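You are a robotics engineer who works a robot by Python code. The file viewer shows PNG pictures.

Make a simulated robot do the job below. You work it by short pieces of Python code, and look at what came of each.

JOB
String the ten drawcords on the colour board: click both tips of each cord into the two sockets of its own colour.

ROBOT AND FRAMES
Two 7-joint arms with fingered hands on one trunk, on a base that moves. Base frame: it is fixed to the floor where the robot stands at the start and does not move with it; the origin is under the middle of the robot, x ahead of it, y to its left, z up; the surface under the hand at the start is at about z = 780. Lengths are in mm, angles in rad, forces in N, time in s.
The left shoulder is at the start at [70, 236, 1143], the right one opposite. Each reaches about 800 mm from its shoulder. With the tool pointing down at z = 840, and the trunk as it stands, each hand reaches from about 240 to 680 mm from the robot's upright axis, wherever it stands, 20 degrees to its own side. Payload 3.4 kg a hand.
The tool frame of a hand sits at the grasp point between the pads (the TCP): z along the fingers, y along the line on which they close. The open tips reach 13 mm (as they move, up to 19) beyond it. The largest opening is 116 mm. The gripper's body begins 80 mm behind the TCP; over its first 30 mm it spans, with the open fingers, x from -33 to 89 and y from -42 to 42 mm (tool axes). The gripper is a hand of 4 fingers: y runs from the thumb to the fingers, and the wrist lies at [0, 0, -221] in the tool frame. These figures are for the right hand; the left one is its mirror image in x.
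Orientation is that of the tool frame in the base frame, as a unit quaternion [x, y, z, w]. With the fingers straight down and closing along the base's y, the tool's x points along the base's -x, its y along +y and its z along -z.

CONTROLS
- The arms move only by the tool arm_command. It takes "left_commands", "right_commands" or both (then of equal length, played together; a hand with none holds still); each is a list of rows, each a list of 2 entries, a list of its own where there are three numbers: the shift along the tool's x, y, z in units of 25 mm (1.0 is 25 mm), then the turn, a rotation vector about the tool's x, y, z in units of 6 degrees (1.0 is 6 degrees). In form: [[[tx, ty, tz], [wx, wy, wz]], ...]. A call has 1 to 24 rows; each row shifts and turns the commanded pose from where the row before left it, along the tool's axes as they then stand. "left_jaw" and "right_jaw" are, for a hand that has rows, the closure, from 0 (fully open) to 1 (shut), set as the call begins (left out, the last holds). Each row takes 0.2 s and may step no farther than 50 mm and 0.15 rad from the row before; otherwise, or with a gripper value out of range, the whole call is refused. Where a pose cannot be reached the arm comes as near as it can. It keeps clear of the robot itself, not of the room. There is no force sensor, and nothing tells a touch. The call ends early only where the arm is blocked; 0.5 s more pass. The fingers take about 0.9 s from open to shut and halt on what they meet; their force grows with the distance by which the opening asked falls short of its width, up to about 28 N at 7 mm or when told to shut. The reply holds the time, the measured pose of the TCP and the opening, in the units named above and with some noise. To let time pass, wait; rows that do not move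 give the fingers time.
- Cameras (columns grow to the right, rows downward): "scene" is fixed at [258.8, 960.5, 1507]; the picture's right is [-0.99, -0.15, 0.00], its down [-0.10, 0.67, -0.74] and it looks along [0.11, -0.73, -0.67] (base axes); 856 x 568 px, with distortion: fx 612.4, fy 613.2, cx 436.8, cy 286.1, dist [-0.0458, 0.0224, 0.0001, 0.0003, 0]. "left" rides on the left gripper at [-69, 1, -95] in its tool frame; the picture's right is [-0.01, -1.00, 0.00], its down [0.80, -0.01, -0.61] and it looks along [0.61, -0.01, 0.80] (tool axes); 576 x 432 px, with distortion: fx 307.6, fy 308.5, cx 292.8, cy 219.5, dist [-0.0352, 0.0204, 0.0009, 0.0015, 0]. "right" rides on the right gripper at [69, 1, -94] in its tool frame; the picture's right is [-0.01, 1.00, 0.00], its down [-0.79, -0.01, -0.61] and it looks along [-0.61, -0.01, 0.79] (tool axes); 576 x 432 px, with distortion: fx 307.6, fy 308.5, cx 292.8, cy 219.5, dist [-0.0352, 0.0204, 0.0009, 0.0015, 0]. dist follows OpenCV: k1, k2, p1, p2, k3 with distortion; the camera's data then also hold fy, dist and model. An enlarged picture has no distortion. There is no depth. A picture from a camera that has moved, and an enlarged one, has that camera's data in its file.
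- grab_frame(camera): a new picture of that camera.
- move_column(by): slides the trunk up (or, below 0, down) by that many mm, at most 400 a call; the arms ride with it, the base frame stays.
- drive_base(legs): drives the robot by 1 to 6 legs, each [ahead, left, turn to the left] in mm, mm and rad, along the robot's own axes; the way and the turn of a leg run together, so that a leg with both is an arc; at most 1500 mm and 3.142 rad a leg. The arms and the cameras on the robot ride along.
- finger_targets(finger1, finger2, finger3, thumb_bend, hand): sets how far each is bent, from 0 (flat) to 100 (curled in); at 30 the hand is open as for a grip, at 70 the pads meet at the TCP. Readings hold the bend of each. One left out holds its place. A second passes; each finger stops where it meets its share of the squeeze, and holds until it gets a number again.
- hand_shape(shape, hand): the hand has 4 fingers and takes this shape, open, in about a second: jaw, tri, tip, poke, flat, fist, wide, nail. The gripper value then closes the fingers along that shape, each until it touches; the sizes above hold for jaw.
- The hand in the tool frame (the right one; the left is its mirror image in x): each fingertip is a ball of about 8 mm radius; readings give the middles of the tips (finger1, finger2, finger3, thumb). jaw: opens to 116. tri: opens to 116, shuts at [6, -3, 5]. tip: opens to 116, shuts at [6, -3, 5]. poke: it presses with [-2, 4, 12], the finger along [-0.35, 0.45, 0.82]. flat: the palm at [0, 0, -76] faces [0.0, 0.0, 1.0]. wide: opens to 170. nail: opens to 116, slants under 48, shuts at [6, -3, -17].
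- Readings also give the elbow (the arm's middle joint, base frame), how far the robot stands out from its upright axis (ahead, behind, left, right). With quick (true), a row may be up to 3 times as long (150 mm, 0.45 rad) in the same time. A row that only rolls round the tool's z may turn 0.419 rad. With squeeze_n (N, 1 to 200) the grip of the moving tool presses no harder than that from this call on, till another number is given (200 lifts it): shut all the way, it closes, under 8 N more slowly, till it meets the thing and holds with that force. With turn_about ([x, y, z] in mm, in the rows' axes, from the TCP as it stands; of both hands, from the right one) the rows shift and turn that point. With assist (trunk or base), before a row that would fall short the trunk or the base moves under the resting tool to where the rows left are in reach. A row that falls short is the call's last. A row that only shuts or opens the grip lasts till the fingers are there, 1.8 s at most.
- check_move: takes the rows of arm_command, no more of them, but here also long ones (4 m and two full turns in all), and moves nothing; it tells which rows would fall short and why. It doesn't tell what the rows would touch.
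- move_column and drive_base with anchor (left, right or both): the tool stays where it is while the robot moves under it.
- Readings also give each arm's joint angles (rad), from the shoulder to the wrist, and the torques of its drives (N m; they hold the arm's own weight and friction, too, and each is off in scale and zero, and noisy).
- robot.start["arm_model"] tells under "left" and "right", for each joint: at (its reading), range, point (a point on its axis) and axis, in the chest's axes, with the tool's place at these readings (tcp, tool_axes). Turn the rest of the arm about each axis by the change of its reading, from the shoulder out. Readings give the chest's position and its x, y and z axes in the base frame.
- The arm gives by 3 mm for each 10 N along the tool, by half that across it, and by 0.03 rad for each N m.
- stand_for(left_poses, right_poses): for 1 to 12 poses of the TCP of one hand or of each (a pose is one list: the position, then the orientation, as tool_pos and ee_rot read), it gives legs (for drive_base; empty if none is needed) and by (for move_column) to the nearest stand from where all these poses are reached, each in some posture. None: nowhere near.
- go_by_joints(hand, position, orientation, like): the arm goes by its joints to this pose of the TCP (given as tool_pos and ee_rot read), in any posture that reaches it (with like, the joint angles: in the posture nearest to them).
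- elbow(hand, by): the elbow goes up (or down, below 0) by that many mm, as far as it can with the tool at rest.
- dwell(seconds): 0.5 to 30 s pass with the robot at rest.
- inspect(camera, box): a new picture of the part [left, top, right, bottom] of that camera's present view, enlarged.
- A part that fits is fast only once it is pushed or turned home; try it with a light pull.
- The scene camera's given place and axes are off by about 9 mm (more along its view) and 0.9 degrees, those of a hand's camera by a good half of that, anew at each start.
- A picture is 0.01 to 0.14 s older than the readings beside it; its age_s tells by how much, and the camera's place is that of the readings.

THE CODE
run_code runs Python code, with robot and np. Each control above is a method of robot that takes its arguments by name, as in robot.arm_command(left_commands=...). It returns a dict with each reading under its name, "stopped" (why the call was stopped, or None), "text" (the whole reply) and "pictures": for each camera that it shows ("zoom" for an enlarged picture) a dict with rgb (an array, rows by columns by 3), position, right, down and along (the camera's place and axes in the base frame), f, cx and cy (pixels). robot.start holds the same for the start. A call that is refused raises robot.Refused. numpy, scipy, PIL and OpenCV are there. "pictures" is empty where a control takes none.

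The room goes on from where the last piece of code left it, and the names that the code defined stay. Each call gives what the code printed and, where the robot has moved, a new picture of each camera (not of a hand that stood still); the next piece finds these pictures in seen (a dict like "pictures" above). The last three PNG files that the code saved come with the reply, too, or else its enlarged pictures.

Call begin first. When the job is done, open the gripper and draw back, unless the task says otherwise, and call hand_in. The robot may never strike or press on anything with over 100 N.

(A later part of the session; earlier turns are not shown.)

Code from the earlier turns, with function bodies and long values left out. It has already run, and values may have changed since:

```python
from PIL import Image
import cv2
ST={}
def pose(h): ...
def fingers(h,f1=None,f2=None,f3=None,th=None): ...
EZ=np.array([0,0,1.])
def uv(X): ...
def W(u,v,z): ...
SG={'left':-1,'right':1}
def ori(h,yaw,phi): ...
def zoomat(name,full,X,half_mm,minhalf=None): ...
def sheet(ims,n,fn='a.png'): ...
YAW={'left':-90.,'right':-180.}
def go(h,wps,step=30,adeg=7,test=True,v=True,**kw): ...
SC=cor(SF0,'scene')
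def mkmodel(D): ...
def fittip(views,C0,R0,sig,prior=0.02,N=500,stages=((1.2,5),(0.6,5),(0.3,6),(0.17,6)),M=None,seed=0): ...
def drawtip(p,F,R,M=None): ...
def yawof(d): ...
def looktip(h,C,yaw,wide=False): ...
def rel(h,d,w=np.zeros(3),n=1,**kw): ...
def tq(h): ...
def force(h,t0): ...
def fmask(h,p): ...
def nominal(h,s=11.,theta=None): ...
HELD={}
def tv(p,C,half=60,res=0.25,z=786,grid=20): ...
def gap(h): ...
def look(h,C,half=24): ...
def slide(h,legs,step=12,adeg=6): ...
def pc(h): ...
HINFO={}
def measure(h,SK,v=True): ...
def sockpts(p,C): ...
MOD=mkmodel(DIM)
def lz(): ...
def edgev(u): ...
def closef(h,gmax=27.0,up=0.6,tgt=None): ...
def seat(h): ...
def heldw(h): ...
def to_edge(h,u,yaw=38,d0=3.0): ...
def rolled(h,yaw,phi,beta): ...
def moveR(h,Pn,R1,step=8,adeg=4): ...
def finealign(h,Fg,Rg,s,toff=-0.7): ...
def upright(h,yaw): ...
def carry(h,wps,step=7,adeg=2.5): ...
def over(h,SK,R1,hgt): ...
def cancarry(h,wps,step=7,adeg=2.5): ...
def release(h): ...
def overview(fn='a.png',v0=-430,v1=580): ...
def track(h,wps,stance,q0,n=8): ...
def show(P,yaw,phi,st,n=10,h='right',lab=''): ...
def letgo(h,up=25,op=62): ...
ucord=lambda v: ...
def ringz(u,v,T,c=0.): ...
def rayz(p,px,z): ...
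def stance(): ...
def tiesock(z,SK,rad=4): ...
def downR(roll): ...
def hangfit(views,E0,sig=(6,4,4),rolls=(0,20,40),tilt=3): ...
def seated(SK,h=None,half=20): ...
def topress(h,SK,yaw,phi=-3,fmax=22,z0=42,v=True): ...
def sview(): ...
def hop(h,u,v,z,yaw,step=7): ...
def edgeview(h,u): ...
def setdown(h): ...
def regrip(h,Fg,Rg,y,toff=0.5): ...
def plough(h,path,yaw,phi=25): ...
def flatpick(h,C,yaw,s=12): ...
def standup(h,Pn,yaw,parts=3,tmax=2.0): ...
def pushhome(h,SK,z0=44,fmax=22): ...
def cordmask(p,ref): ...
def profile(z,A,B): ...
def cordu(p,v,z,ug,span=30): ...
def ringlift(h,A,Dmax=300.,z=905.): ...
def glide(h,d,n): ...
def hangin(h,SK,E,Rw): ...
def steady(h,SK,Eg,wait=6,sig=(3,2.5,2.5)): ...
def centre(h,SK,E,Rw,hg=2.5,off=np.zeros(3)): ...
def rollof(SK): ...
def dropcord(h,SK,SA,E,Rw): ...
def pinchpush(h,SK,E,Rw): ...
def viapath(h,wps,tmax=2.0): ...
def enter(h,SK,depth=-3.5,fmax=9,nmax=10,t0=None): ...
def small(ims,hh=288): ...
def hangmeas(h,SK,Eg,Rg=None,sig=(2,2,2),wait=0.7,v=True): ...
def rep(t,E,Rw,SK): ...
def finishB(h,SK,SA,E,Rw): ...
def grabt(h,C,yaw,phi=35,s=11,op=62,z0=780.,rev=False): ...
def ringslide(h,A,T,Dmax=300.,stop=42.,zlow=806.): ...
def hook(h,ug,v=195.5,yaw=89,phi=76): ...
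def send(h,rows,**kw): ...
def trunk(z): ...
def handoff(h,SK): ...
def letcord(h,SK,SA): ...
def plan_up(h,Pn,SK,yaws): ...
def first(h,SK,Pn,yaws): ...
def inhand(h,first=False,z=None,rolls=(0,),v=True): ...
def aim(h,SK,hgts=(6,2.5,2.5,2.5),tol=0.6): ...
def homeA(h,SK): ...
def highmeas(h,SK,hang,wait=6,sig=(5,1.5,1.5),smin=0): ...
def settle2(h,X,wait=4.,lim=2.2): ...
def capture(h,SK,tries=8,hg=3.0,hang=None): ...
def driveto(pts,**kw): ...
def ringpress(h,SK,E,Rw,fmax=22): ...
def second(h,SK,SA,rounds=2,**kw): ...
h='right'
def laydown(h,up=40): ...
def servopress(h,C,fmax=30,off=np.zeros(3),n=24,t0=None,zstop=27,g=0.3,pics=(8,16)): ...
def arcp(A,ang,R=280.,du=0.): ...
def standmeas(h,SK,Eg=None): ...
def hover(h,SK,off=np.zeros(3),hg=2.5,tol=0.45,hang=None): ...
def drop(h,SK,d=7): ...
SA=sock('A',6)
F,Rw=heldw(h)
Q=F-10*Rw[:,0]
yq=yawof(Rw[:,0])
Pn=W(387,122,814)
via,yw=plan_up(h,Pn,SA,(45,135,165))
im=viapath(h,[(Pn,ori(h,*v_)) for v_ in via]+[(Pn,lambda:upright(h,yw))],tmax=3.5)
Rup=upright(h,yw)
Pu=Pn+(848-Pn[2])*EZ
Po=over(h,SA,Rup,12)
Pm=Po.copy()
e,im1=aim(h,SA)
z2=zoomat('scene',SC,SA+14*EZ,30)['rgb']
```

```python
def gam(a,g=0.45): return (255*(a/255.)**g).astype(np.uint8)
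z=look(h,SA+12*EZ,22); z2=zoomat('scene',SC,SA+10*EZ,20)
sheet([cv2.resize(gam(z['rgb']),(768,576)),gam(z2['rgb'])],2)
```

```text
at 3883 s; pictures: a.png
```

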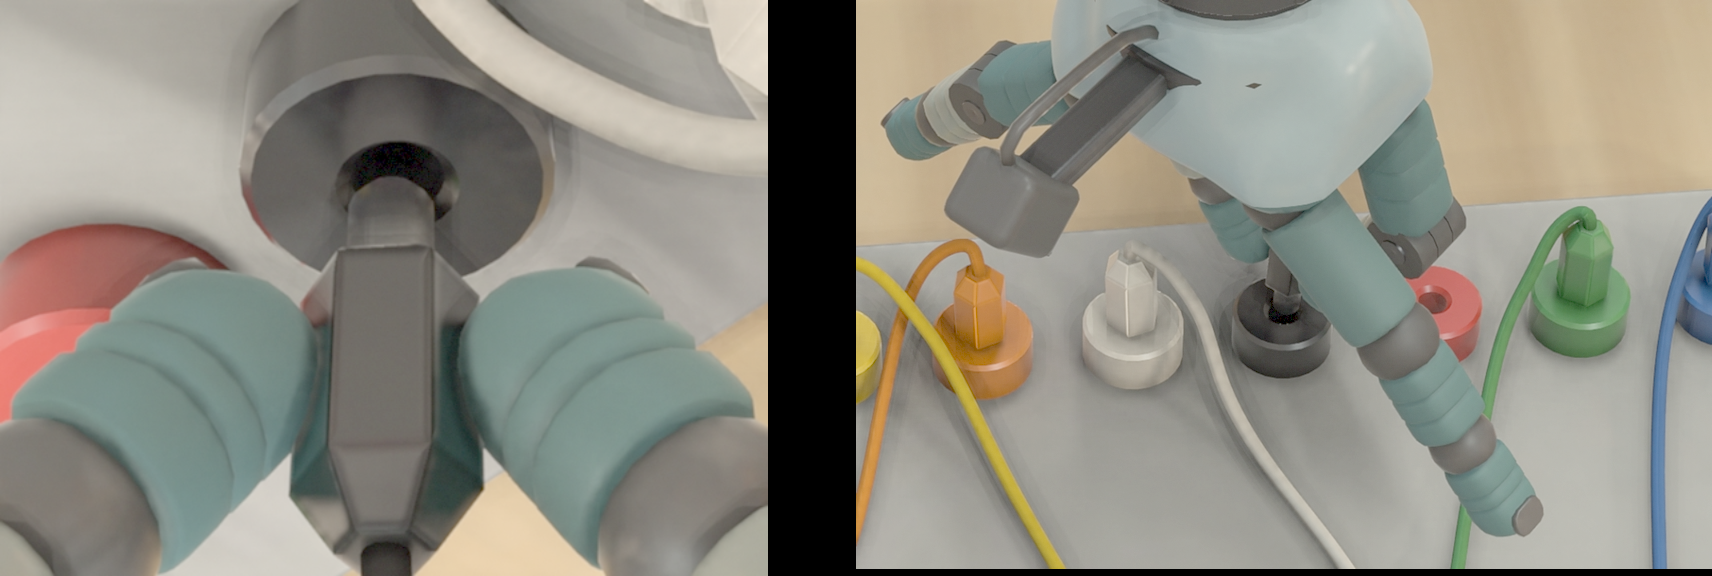

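```python
GAM={'on':True}
_LUT=np.clip(255*(np.log1p(np.arange(256)/14.)/np.log1p(255/14.))*1.25,0,255).astype(np.uint8)
def zoom(c,box):
    p=robot.inspect(camera=c,box=[int(round(b)) for b in box])['pictures']['zoom']
    if GAM['on']: p=dict(p); p['rgb']=_LUT[p['rgb']]
    return p
E,C,ax,im0=measure(h,SA)
E,C,ax,im0=measure(h,SA)
e,im1=aim(h,SA,hgts=(2.5,2.5,2.5,2.5))
sheet([im0,im1],2)
```

```text
held: s -8.6 t -0.2 theta 83.8 roll -4.9 gap 26.6
 socket off [-0.15 -1.43 -0.8 ] sc 7.31 pin end - hole [0.01 0.55 2.57] axis [ 0.01 -0.   -1.  ]
 held: s -8.4 t -0.3 theta 84.2 roll -4.6 gap 26.6
 socket off [-0.1  -1.38 -0.68] sc 7.35 pin end - hole [-0.1   0.53  2.59] axis [-0. -0. -1.]
 pin-hole [-1.78 -0.74  1.62] axis [-0.03 -0.02] t 0.9 s -9.0 gap 26.6
 pin-hole [0.64 0.37 2.25] axis [0.03 0.02] t 0.1 s -8.9 gap 26.6
 pin-hole [ 0.84 -0.11  2.29] axis [0.   0.01] t 0.1 s -8.9 gap 26.6
 pin-hole [ 0.23 -0.18  3.27] axis [ 0.   -0.01] t -0.2 s -8.5 gap 26.6
at 3885 s; pictures: scene, a.png
```

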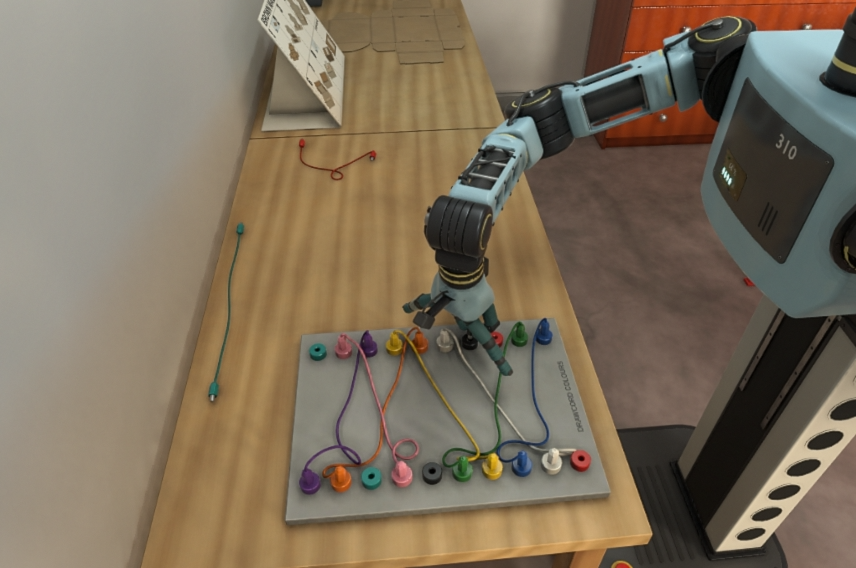

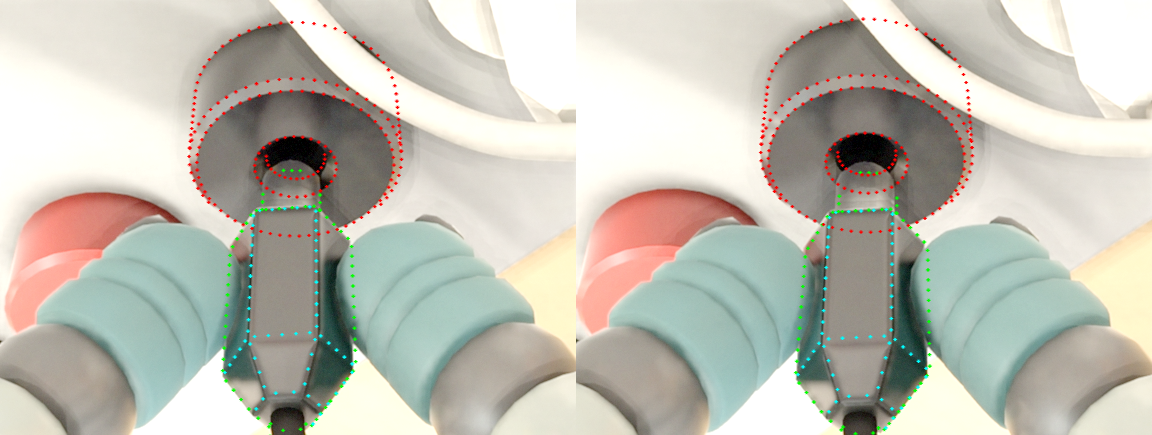

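```python
e,ax,ims=enter(h,SA,nmax=12,fmax=7)
sheet(small(ims[-4:]),4)
```

```text
pin-hole [ 0.33 -0.46  2.93] axis [ 0.02 -0.01 -1.  ] fz 0.0 t 0.2 s -8.8 roll -4 gap 26.6
 pin-hole [-0.29 -0.02  1.81] axis [ 0.  0. -1.] fz -1.0 t -0.1 s -8.6 roll -5 gap 26.6
 pin-hole [-1.45 -0.88  1.13] axis [-0.02 -0.01 -1.  ] fz -1.1 t 0.9 s -9.1 roll -4 gap 26.6
 pin-hole [ 0.04  0.01 -3.63] axis [ 0.05  0.04 -1.  ] fz -1.1 t 1.5 s -14.5 roll 2 gap 14.0
at 3886 s; pictures: scene, right, a.png
```

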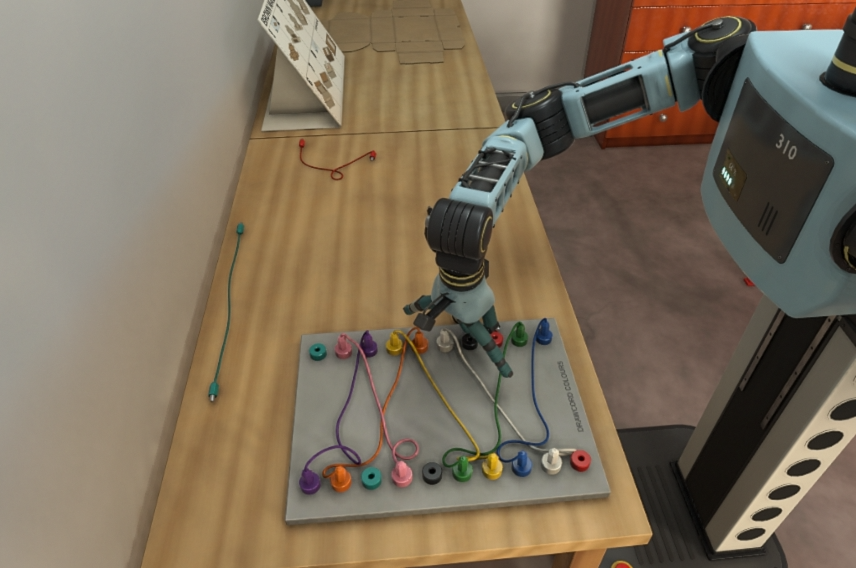

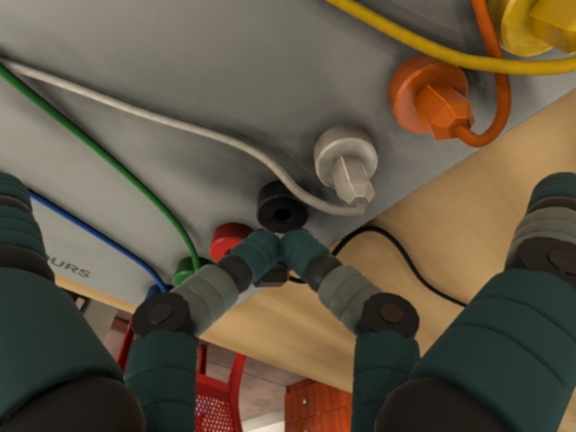

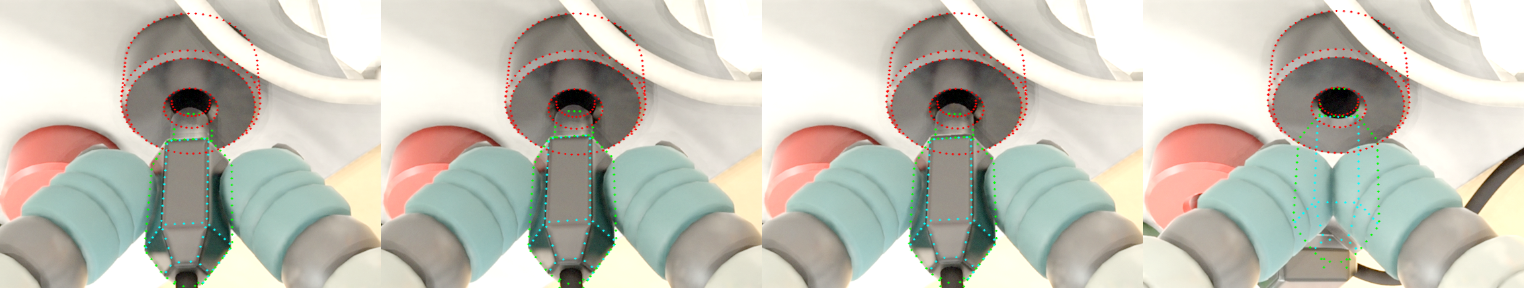

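```python
rel(h,35*EZ,n=4); fingers(h,f2=60,f3=60)
go(h,[(SA+W(-10,-60,65),90,30)])
GAM['on']=False
z=look(h,SA+W(-15,-20,0),60); z2=zoomat('scene',SC,SA+W(-15,-20,0),50)
sheet([z['rgb'],tv(z,SA+W(-15,-20,0),55,z=800),z2['rgb'][60:-60,140:-140]],3)
```

```text
right pinch [367.48 187.81 871.3 ] err [0.57 0.06 0.31] yaw 90.0 phi 29.6 q [ 0.93  0.84 -1.04  1.92  1.49 -1.3   0.92] elb [ 166. -137. 1041.]
at 3891 s; pictures: scene, right, a.png
```

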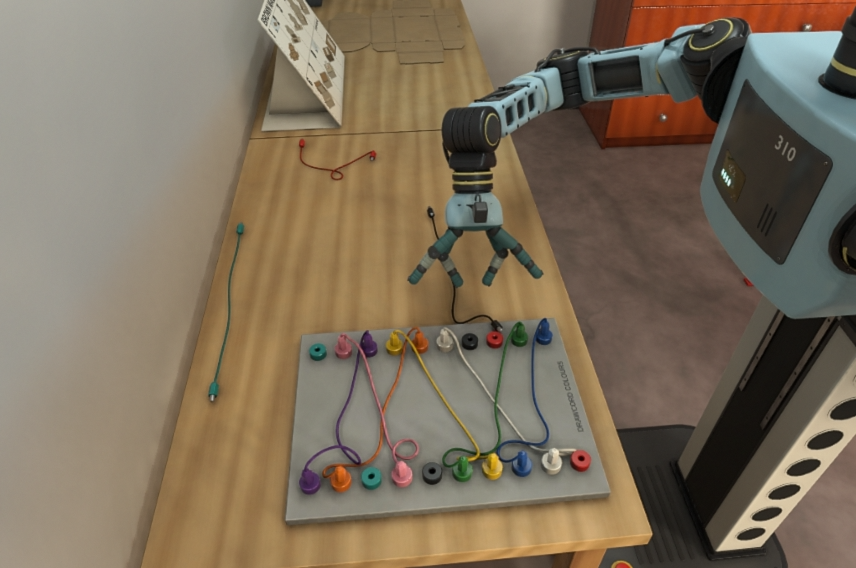

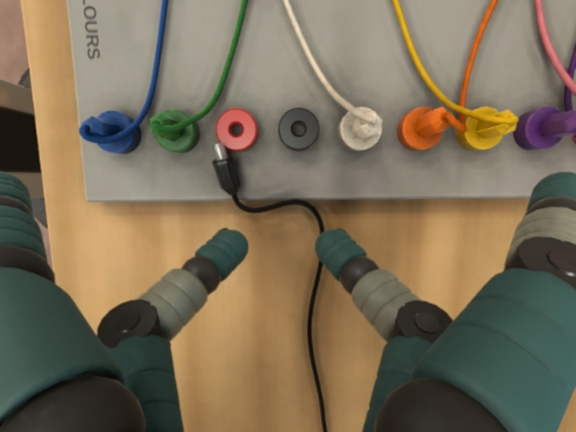

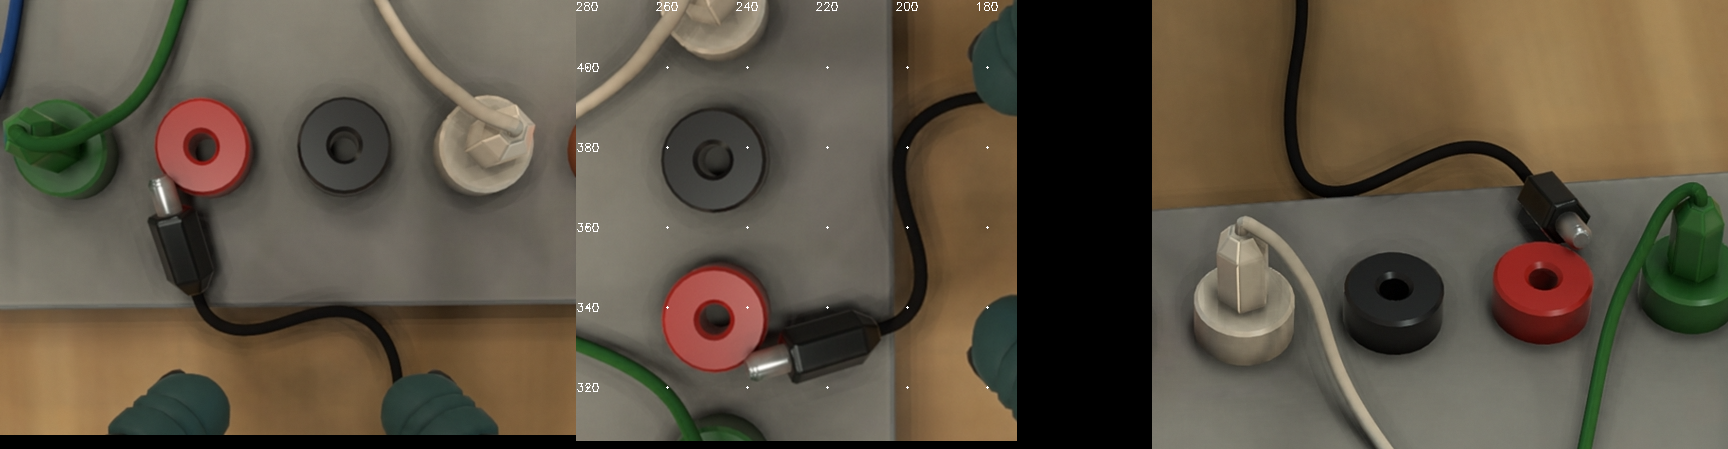

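```python
_LUT=np.clip(255*(np.arange(256)/255.)**0.5*1.1,0,255).astype(np.uint8); GAM['on']=True
Cb=W(331,219,800.5)
go(h,[(W(335,200,850),103,68)])
Fg,Rg,y,im=looktip(h,Cb,104,True)
z2=zoomat('scene',SC,Cb,25); z1=look(h,Cb,25)
F2,R2,sc,mu=fittip([z1,z2],Fg-10*Rg[:,0],Rg,[2,2,2,10,10,5],N=300); print(uv(F2),uv(R2[:,0]),uv(R2[:,1]),sc)
sheet([im,drawtip(z2,F2,R2)],2)
```

```text
right pinch [335.04 199.63 848.49] err [ 0.04 -0.37 -1.51] yaw 102.7 phi 68.1 q [ 0.55  0.86 -0.84  1.64  2.16 -1.21  0.04] elb [ 112. -141.  996.]
 tip front [329.36 231.01 801.77] yaw 102.7 pitch 9.3 roll 2.4 score 5.45
[329.78 229.57 806.78] [-0.19  0.9   0.4 ] [-0.97 -0.23  0.04] 5.1491957167522795
at 3892 s; pictures: scene, right, a.png
```

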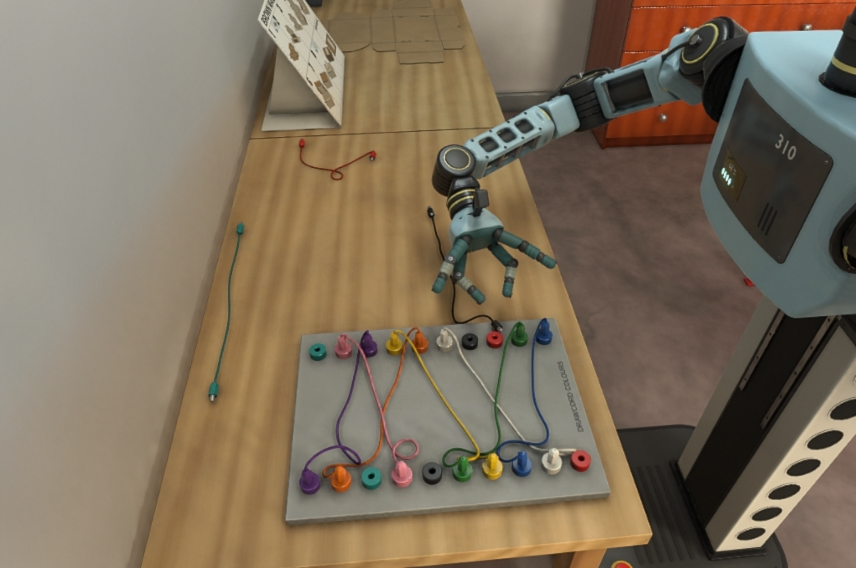

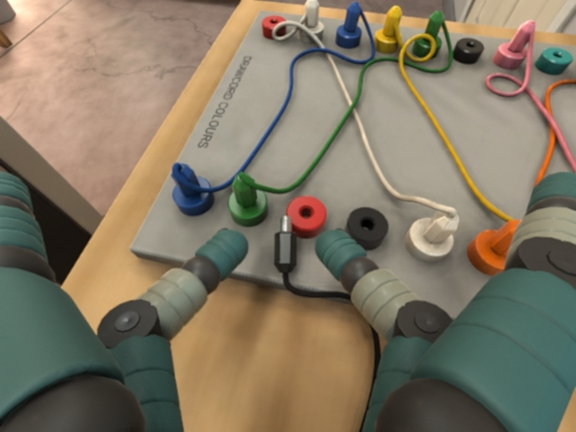

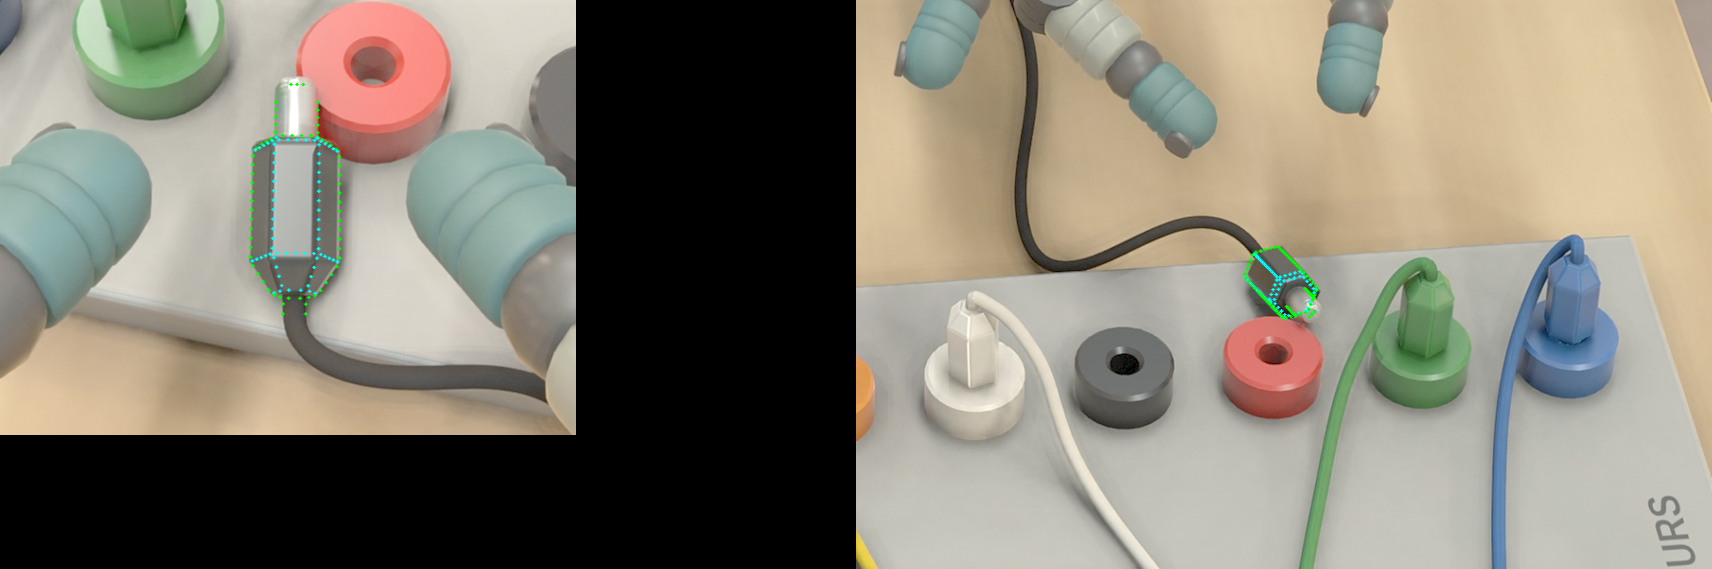

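```python
G=F2-11*R2[:,0]; fingers(h,f2=63,f3=63)
go(h,[(G+16*EZ,102,78)],step=12)
P,R=pose(h); rel(h,G+0.5*EZ-(P+R@pc(h)),n=5); t0=tq(h)
i0=look(h,G,25)['rgb']
closef(h,up=0.3); print(force(h,t0),gap(h))
rel(h,8*EZ,n=3); i1=look(h,G,25)['rgb']
sheet([i0,i1],2)
```

```text
right pinch [329.88 220.56 820.08] err [-2.04  0.84  1.7 ] yaw 102.0 phi 78.2 q [ 0.45  0.73 -0.81  1.47  2.26 -1.25 -0.15] elb [ 108. -116.  963.]
 closed 0 [-18.8  13.    6.6 -19.  -12.4   8. ]
[-0.3  -0.24 -0.72] 25.4
at 3898 s; pictures: scene, right, a.png
```

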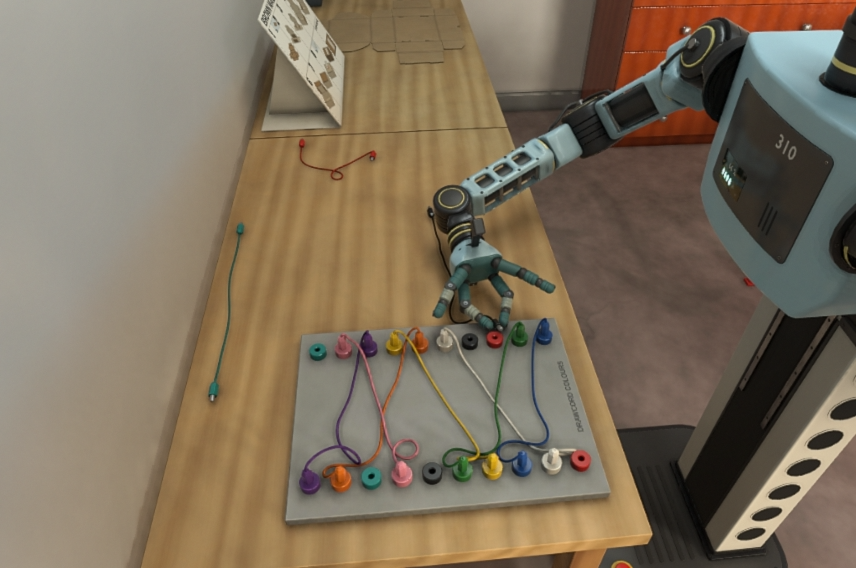

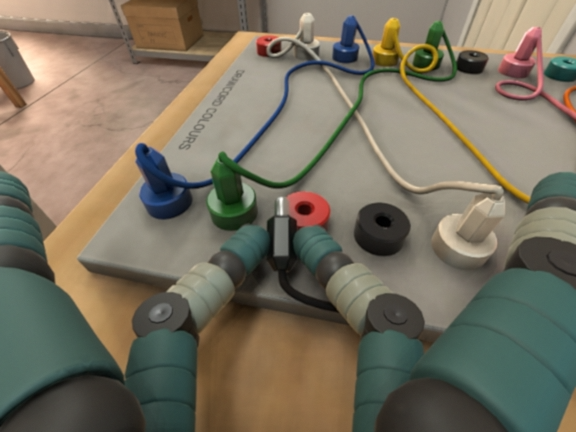

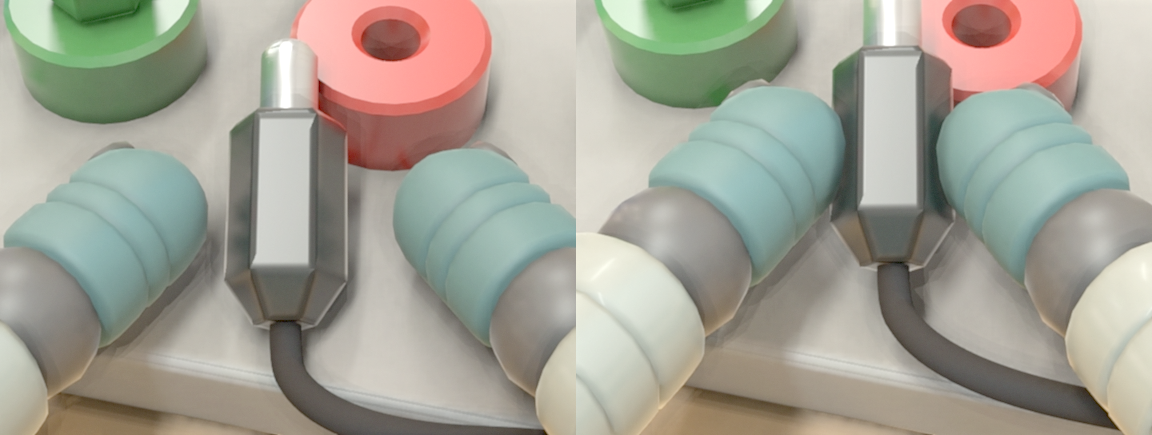

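```python
rel(h,W(8,-80,0)-W(0,0,0),n=10); print(gap(h))
laydown(h,up=32); fingers(h,f2=60,f3=60)
P,R=pose(h); Q=P+R@pc(h); Q[2]=786.5
Fg,Rg,y,im=looktip(h,Q,102,True); Image.fromarray(im).save('a.png')
```

```text
25.4
 press 4 [342.11 139.6  788.58] [ 0.43 -0.71 -6.47]
 tip front [335.98 154.48 785.68] yaw 117.6 pitch -0.7 roll 3.8 score 5.51
at 3907 s; pictures: scene, right, a.png
```

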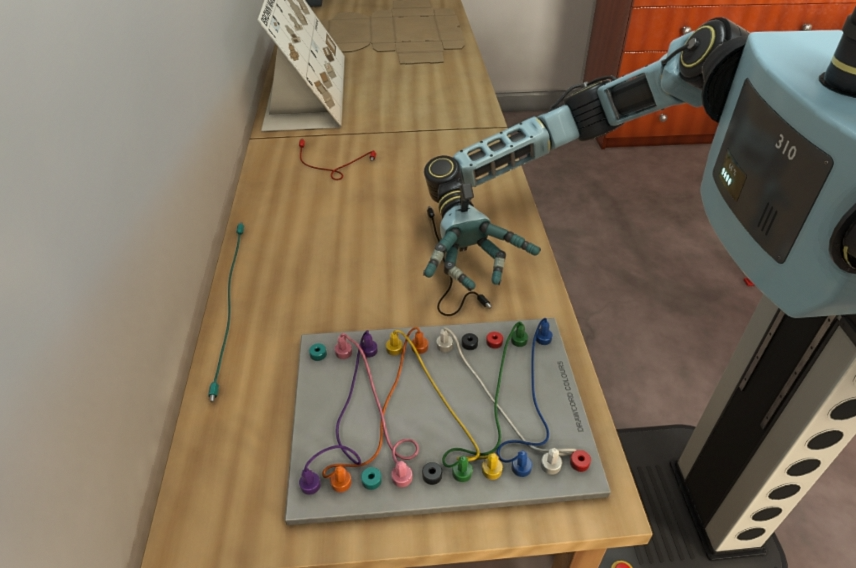

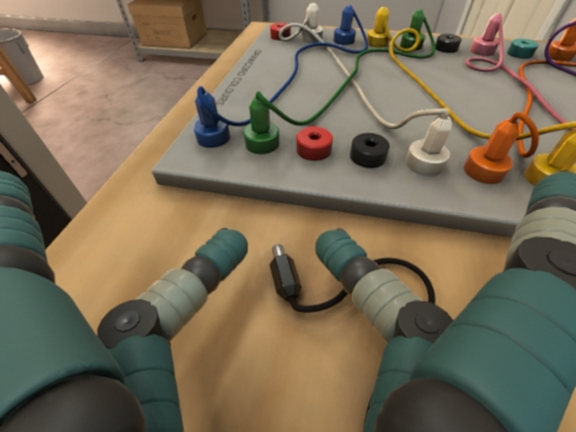

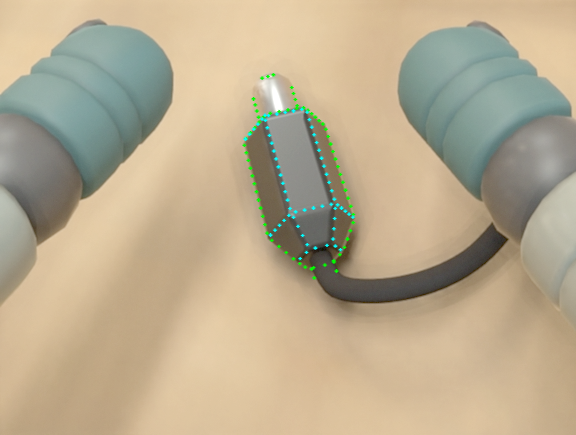

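```python
GAM['on']=False
go(h,[(W(370,150,840),100,30)],v=False)
z=look(h,W(370,150,783),70); Image.fromarray(tv(z,W(370,140,783),70,z=783)).save('a.png')
```

```text
at 3909 s; pictures: scene, right, a.png
```

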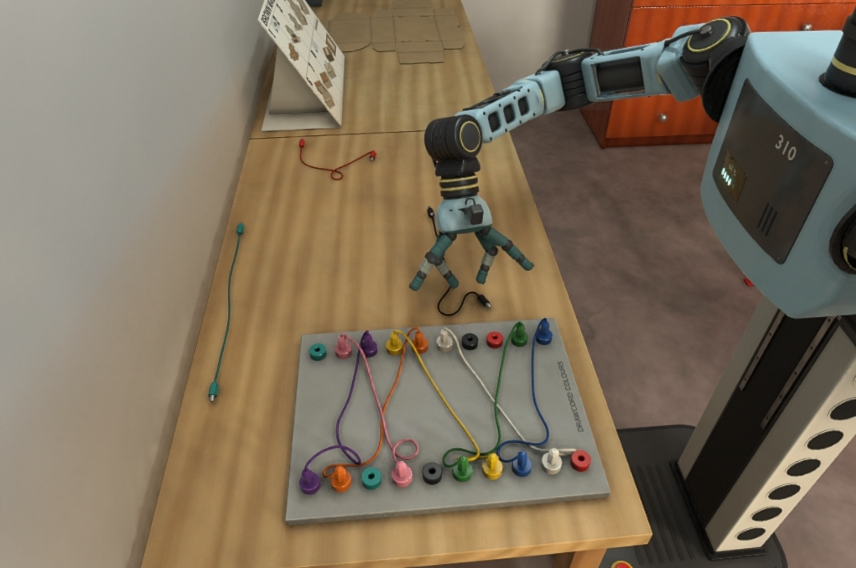

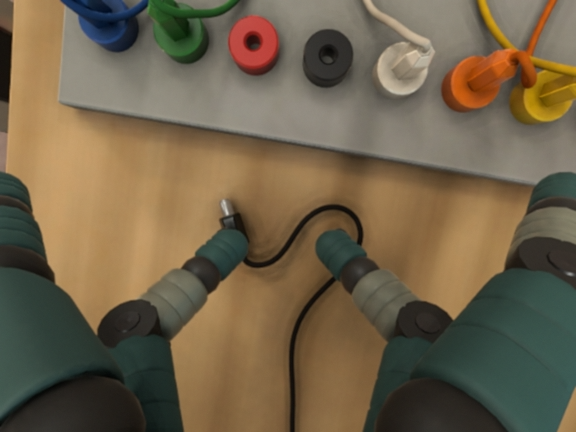

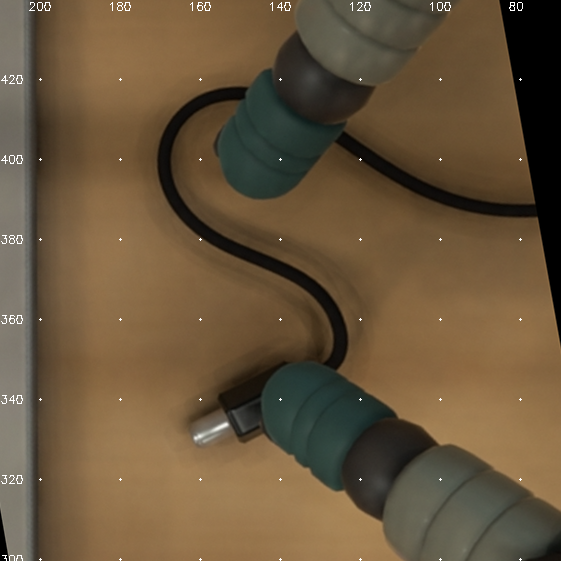

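```python
K2=rayz(SC,(431,213),786); print(uv(K2))
go(h,[(K2+W(0,-5,55)-W(0,0,0),100,20)])
GAM['on']=True
y,im=grabt(h,K2,-78,phi=18,s=11,rev=True)
print(gap(h))
slide(h,[(400,-218,97)])
letgo(h,up=55); GAM['on']=False
```

```text
[ 408.73 -107.72  786.  ]
right pinch [ 410.94 -113.28  841.56] err [ 2.21 -0.56  0.56] yaw 100.0 phi 20.0 q [ 0.92  1.13 -0.95  1.35  1.66 -1.55 -0.04] elb [ 115. -186. 1082.]
 tip front [ 411.88 -121.42  783.95] yaw -84.2 pitch -4.0 roll 3.8 score 5.31
 tip front [ 410.47 -121.4   784.28] yaw -84.5 pitch -3.8 roll 4.1 score 5.74
 press 6 [ 409.21 -110.25  788.86] [-0.02 -0.38 -6.34]
 closed 0 [-19.8   6.8   4.3 -18.  -14.    8.6]
20.8
 slid [ 400.72 -215.33  793.28] gap 21.4
at 3924 s; pictures: scene, right, 5368_zoom.png, 5372_zoom.png
```

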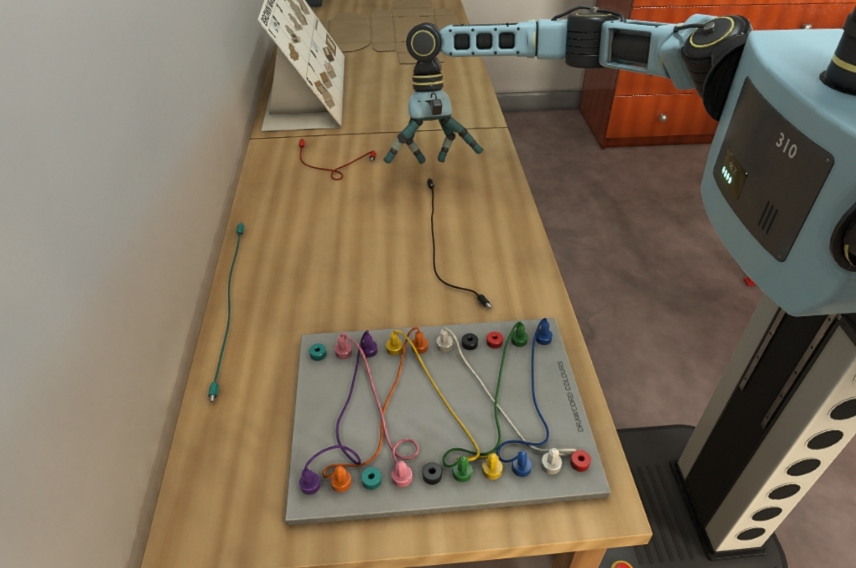

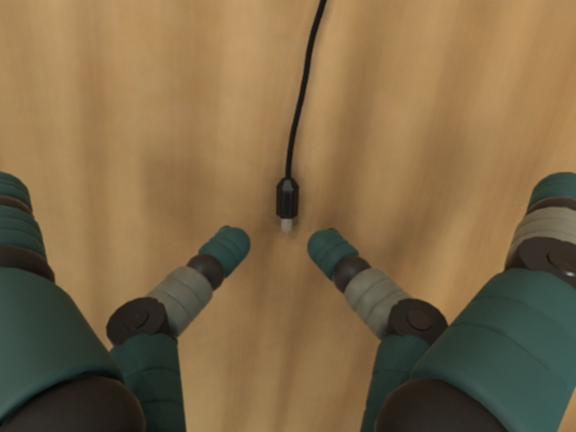

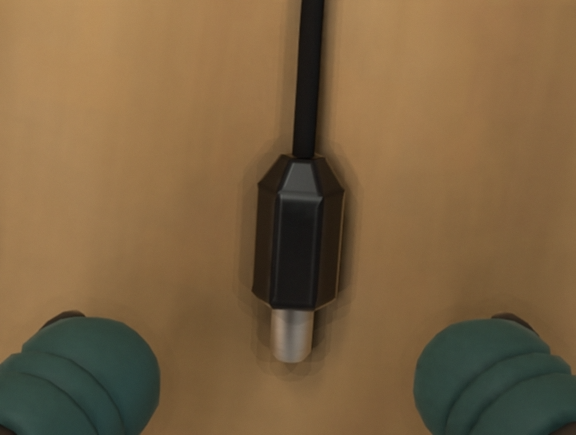

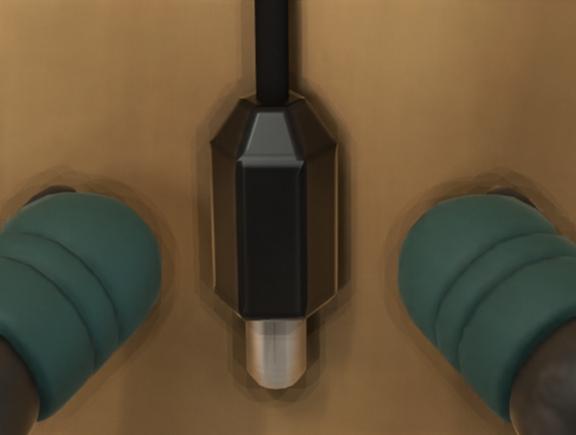

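```python
GAM['on']=True
go(h,[(W(345,135,842),118,30)])
y,im=grabt(h,W(341,145,786),120,phi=30,s=12)
slide(h,[(385,165,100),(400,160,88),(400,142,86)])
letgo(h,up=40); fingers(h,f2=60,f3=60)
go(h,[(W(399,127,835),86,70)])
im=flatpick(h,W(400,144,786),86,s=11.5)
Image.fromarray(im).save('a.png')
```

```text
right pinch [344.29 134.16 843.08] err [-0.71 -0.84  1.08] yaw 118.0 phi 30.1 q [ 0.89  0.89 -1.05  1.79  1.67 -1.47  0.28] elb [ 153. -144. 1042.]
 tip front [337.47 153.21 782.03] yaw 117.2 pitch -2.9 roll -3.8 score 5.23
 tip front [337.63 153.79 780.47] yaw 117.0 pitch -3.2 roll -3.6 score 5.46
 press 7 [341.75 144.5  789.88] [ 1.9   1.66 -7.78]
 closed 0 [-19.3   9.7   6.6 -19.5 -11.8   7.5]
 slid [383.59 166.11 791.71] gap 20.2
 slid [400.06 159.55 791.41] gap 20.2
 slid [400.06 144.59 792.9 ] gap 21.4
right pinch [402.38 124.85 834.2 ] err [ 3.38 -2.15 -0.8 ] yaw 86.0 phi 70.3 q [ 0.45  0.89 -0.67  1.46  2.24 -1.15 -0.04] elb [  94. -151.  994.]
 tip front [403.17 153.59 788.33] yaw 86.7 pitch -2.8 roll 0.5 score 4.75
 tip front [402.82 154.46 788.84] yaw 87.4 pitch -4.9 roll 0.3 score 5.00
 press 6 [401.25 140.69 786.21] [-1.73  0.6  -7.12]
 fine [ 0.26 -0.2 ] closed [-19.5  15.1   7.3 -18.8 -15.    6.6] [-0.93  0.61 -3.59]
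 press 3 [401.48 140.22 786.31] [  0.47   1.48 -13.09]
 closed 3 [-19.7  12.8   6.3 -18.6 -13.8   6.4]
 press 4 [401.25 140.69 785.31] [-0.03  0.4  -9.56]
 held: s -15.9 t 1.0 theta 82.5 roll 2.2 gap 26.6
at 3961 s; pictures: scene, right, a.png
```

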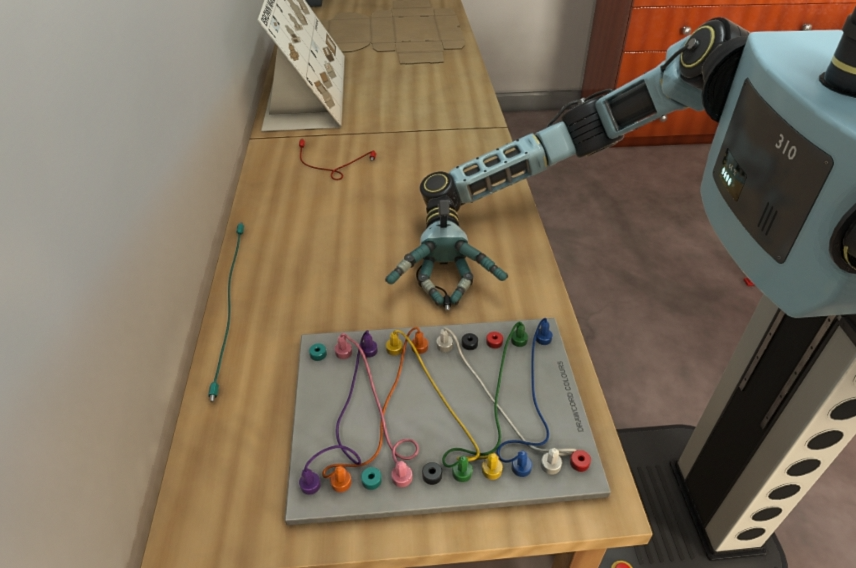

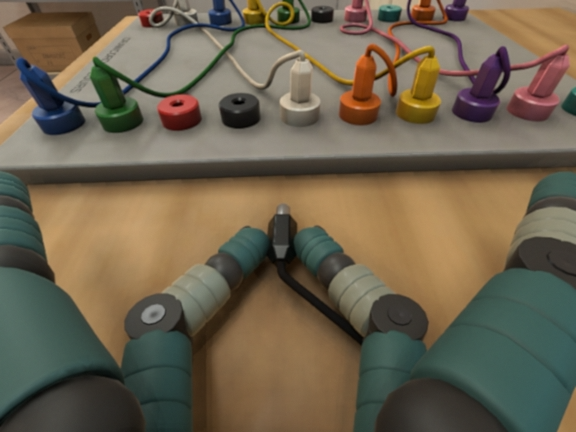

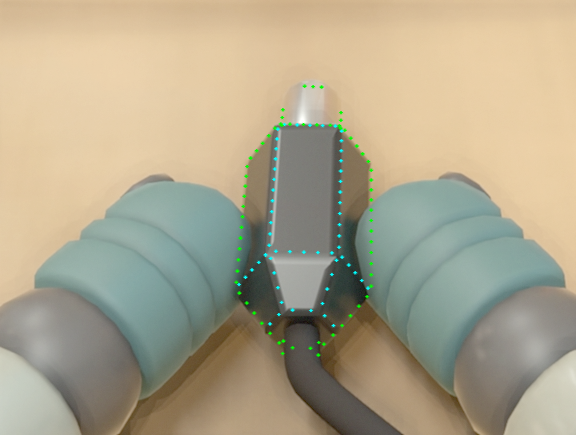

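```python
GAM['on']=False
F,Rw=heldw(h); z=look(h,F-5*Rw[:,0],19); z2=zoomat('scene',SC,F-5*Rw[:,0],20)
sheet([cv2.resize(gam(z['rgb'],0.7),(1152,864),interpolation=cv2.INTER_CUBIC),cv2.resize(gam(z2['rgb'],0.7)[184:384,328:528],(600,600),interpolation=cv2.INTER_CUBIC)],2)
```

```text
at 3961 s; pictures: none, as the robot has not moved
```

```python
print(MOD['D'])
GAM['on']=True
z=look(h,F-5*Rw[:,0],21); z['mask']=fmask(h,z); res=[]
for sl in (0.97,1.0,1.03,1.06,1.09):
    for sw in (0.97,1.0,1.03,1.06):
        D=dict(MOD['D']); 
        for k in ('L','T','pl'): D[k]*=sl
        for k in ('R','r0','r1','pr'): D[k]*=sw
        M=mkmodel(D); Fn,Rn=nominal(h,14,80); P,R=pose(h)
        o=fittip([z],P+R@(Fn-10*Rn[:,0]),R@Rn,[2.5,1,1.5,4,5,4],prior=0.01,N=200,stages=((0.8,4),(0.4,5),(0.2,7)),M=M)
        Ft=R.T@(o[0]-P); Rt=R.T@o[1]; oo=Rt.T@(pc(h)-Ft); res.append((o[2],sl,sw,o,M))
        print(sl,sw,'%.3f'%o[2],oo.round(1),'theta %.1f'%np.degrees(np.arctan2(Rt[2,0],Rt[0,0]*SG[h])))
b=max(res,key=lambda r:r[0])
sheet([cv2.resize(z['rgb'],(864,648),interpolation=cv2.INTER_CUBIC),cv2.resize(drawtip(z,b[3][0],b[3][1],b[4]),(864,648))],2)
```

```text
{'r0': 5.9, 'c': 1.0, 'R': 6.93, 'L': 19.0, 'T': 24.0, 'r1': 3.6, 'pr': 3.4, 'pl': 10.0}
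0.97 0.97 5.481 [-13.4   1.8  -1.7] theta 82.4
0.97 1.0 5.496 [-15.1   1.8   0.4] theta 81.2
0.97 1.03 5.302 [-16.6   1.7   2.3] theta 80.3
0.97 1.06 4.925 [-17.4   1.6   3.6] theta 79.4
1.0 0.97 5.435 [-14.3   1.7  -1.1] theta 83.8
1.0 1.0 5.548 [-16.1   1.7   1.1] theta 82.5
1.0 1.03 5.425 [-17.6   1.7   3.1] theta 81.4
1.0 1.06 5.113 [-18.5   1.6   4.3] theta 80.8
1.03 0.97 5.355 [-15.1   1.7  -0.6] theta 85.6
1.03 1.0 5.439 [-16.8   1.6   1.4] theta 84.0
1.03 1.03 5.387 [-18.8   1.6   3.8] theta 82.5
1.03 1.06 5.160 [-19.7   1.6   5.1] theta 82.1
1.06 0.97 5.295 [-16.    1.8   0.4] theta 84.4
1.06 1.0 5.413 [-16.9   1.8   1.5] theta 84.3
1.06 1.03 5.336 [-19.    1.8   4.1] theta 82.5
1.06 1.06 5.039 [-19.2   1.7   3.7] theta 85.5
1.09 0.97 5.196 [-17.    1.7   1. ] theta 85.8
1.09 1.0 5.271 [-16.5   1.8   0.3] theta 88.3
1.09 1.03 5.212 [-17.9   1.8   1.7] theta 87.9
1.09 1.06 4.926 [-17.8   2.1   2.4] theta 85.8
at 3961 s; pictures: a.png
```

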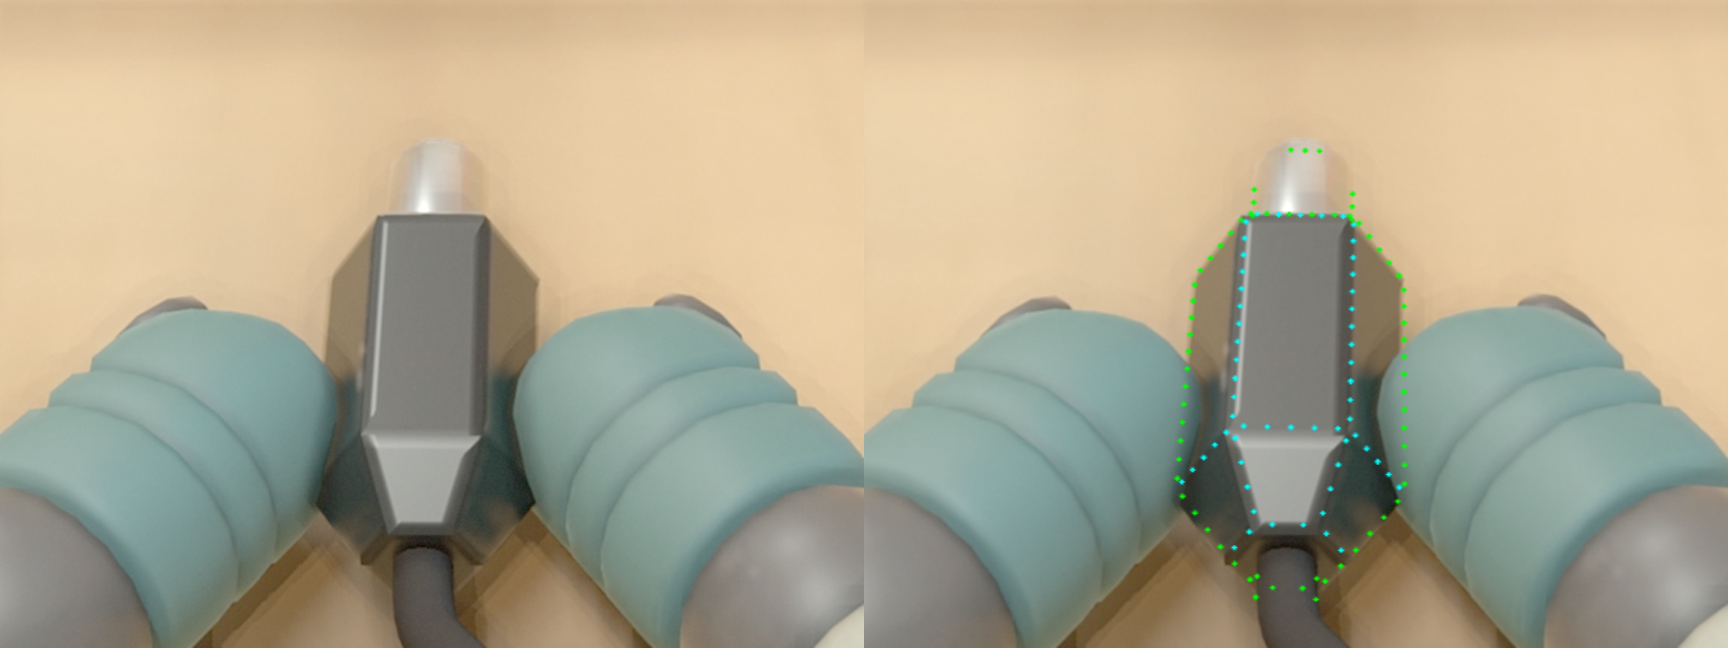

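```python
F,Rw=heldw(h); Q=F-10*Rw[:,0]; yq=yawof(Rw[:,0])
laydown(h,up=30); fingers(h,f2=60,f3=60)
im=flatpick(h,Q,yq,s=8.5)
def fixfit(h,theta=80.,z=None):
    P,R=pose(h); Fn,Rn=nominal(h,-HINFO['s'],theta)
    if z is None: z=look(h,P+R@(Fn-5*Rn[:,0]),23)
    z['mask']=fmask(h,z)
    F,Rw,sc,mu=fittip([z],P+R@(Fn-10*Rn[:,0]),R@Rn,[2.5,1.5,0.8,4,0.05,3],prior=0.03,N=300,stages=((0.8,4),(0.4,5),(0.2,7)))
    HELD[h]=(R.T@(F-P),R.T@Rw); Ft,Rt=HELD[h]; o=Rt.T@(pc(h)-Ft)
    print(' fixed fit',o.round(1),'theta %.1f side %.1f roll %.1f gap %.1f sc %.2f'%(np.degrees(np.arctan2(Rt[2,0],SG[h]*Rt[0,0])),np.degrees(np.arcsin(Rt[1,0])),np.degrees(np.arcsin(Rt[1,2])),gap(h),sc)); HINFO['s']=o[0]
    return drawtip(z,F,Rw)
ims=[im]+[fixfit(h,t) for t in (80,77)]
sheet(ims,3)
```

```text
press 6 [402.34 141.   785.61] [-0.02  0.4  -6.2 ]
 tip front [403.83 154.73 787.44] yaw 87.7 pitch -5.2 roll 0.4 score 4.85
 tip front [404.26 154.22 789.72] yaw 88.3 pitch -0.3 roll -0.4 score 4.73
 press 4 [404.56 145.98 785.52] [-0.2   1.12 -6.49]
 fine [ 0.24 -0.74] closed [-18.5  12.3   6.4 -18.7 -13.9   7.3] [-0.23 -0.26 -1.95]
 press 4 [403.79 145.14 785.52] [  0.41   0.64 -12.81]
 held: s -10.7 t 0.4 theta 83.4 roll 3.4 gap 26.2
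 fixed fit [-11.5   1.3   1.4] theta 80.0 side -1.3 roll 2.6 gap 26.2 sc 4.97
 fixed fit [-10.9   1.4   1. ] theta 77.0 side -0.8 roll 2.3 gap 26.2 sc 4.63
at 3978 s; pictures: scene, right, a.png
```

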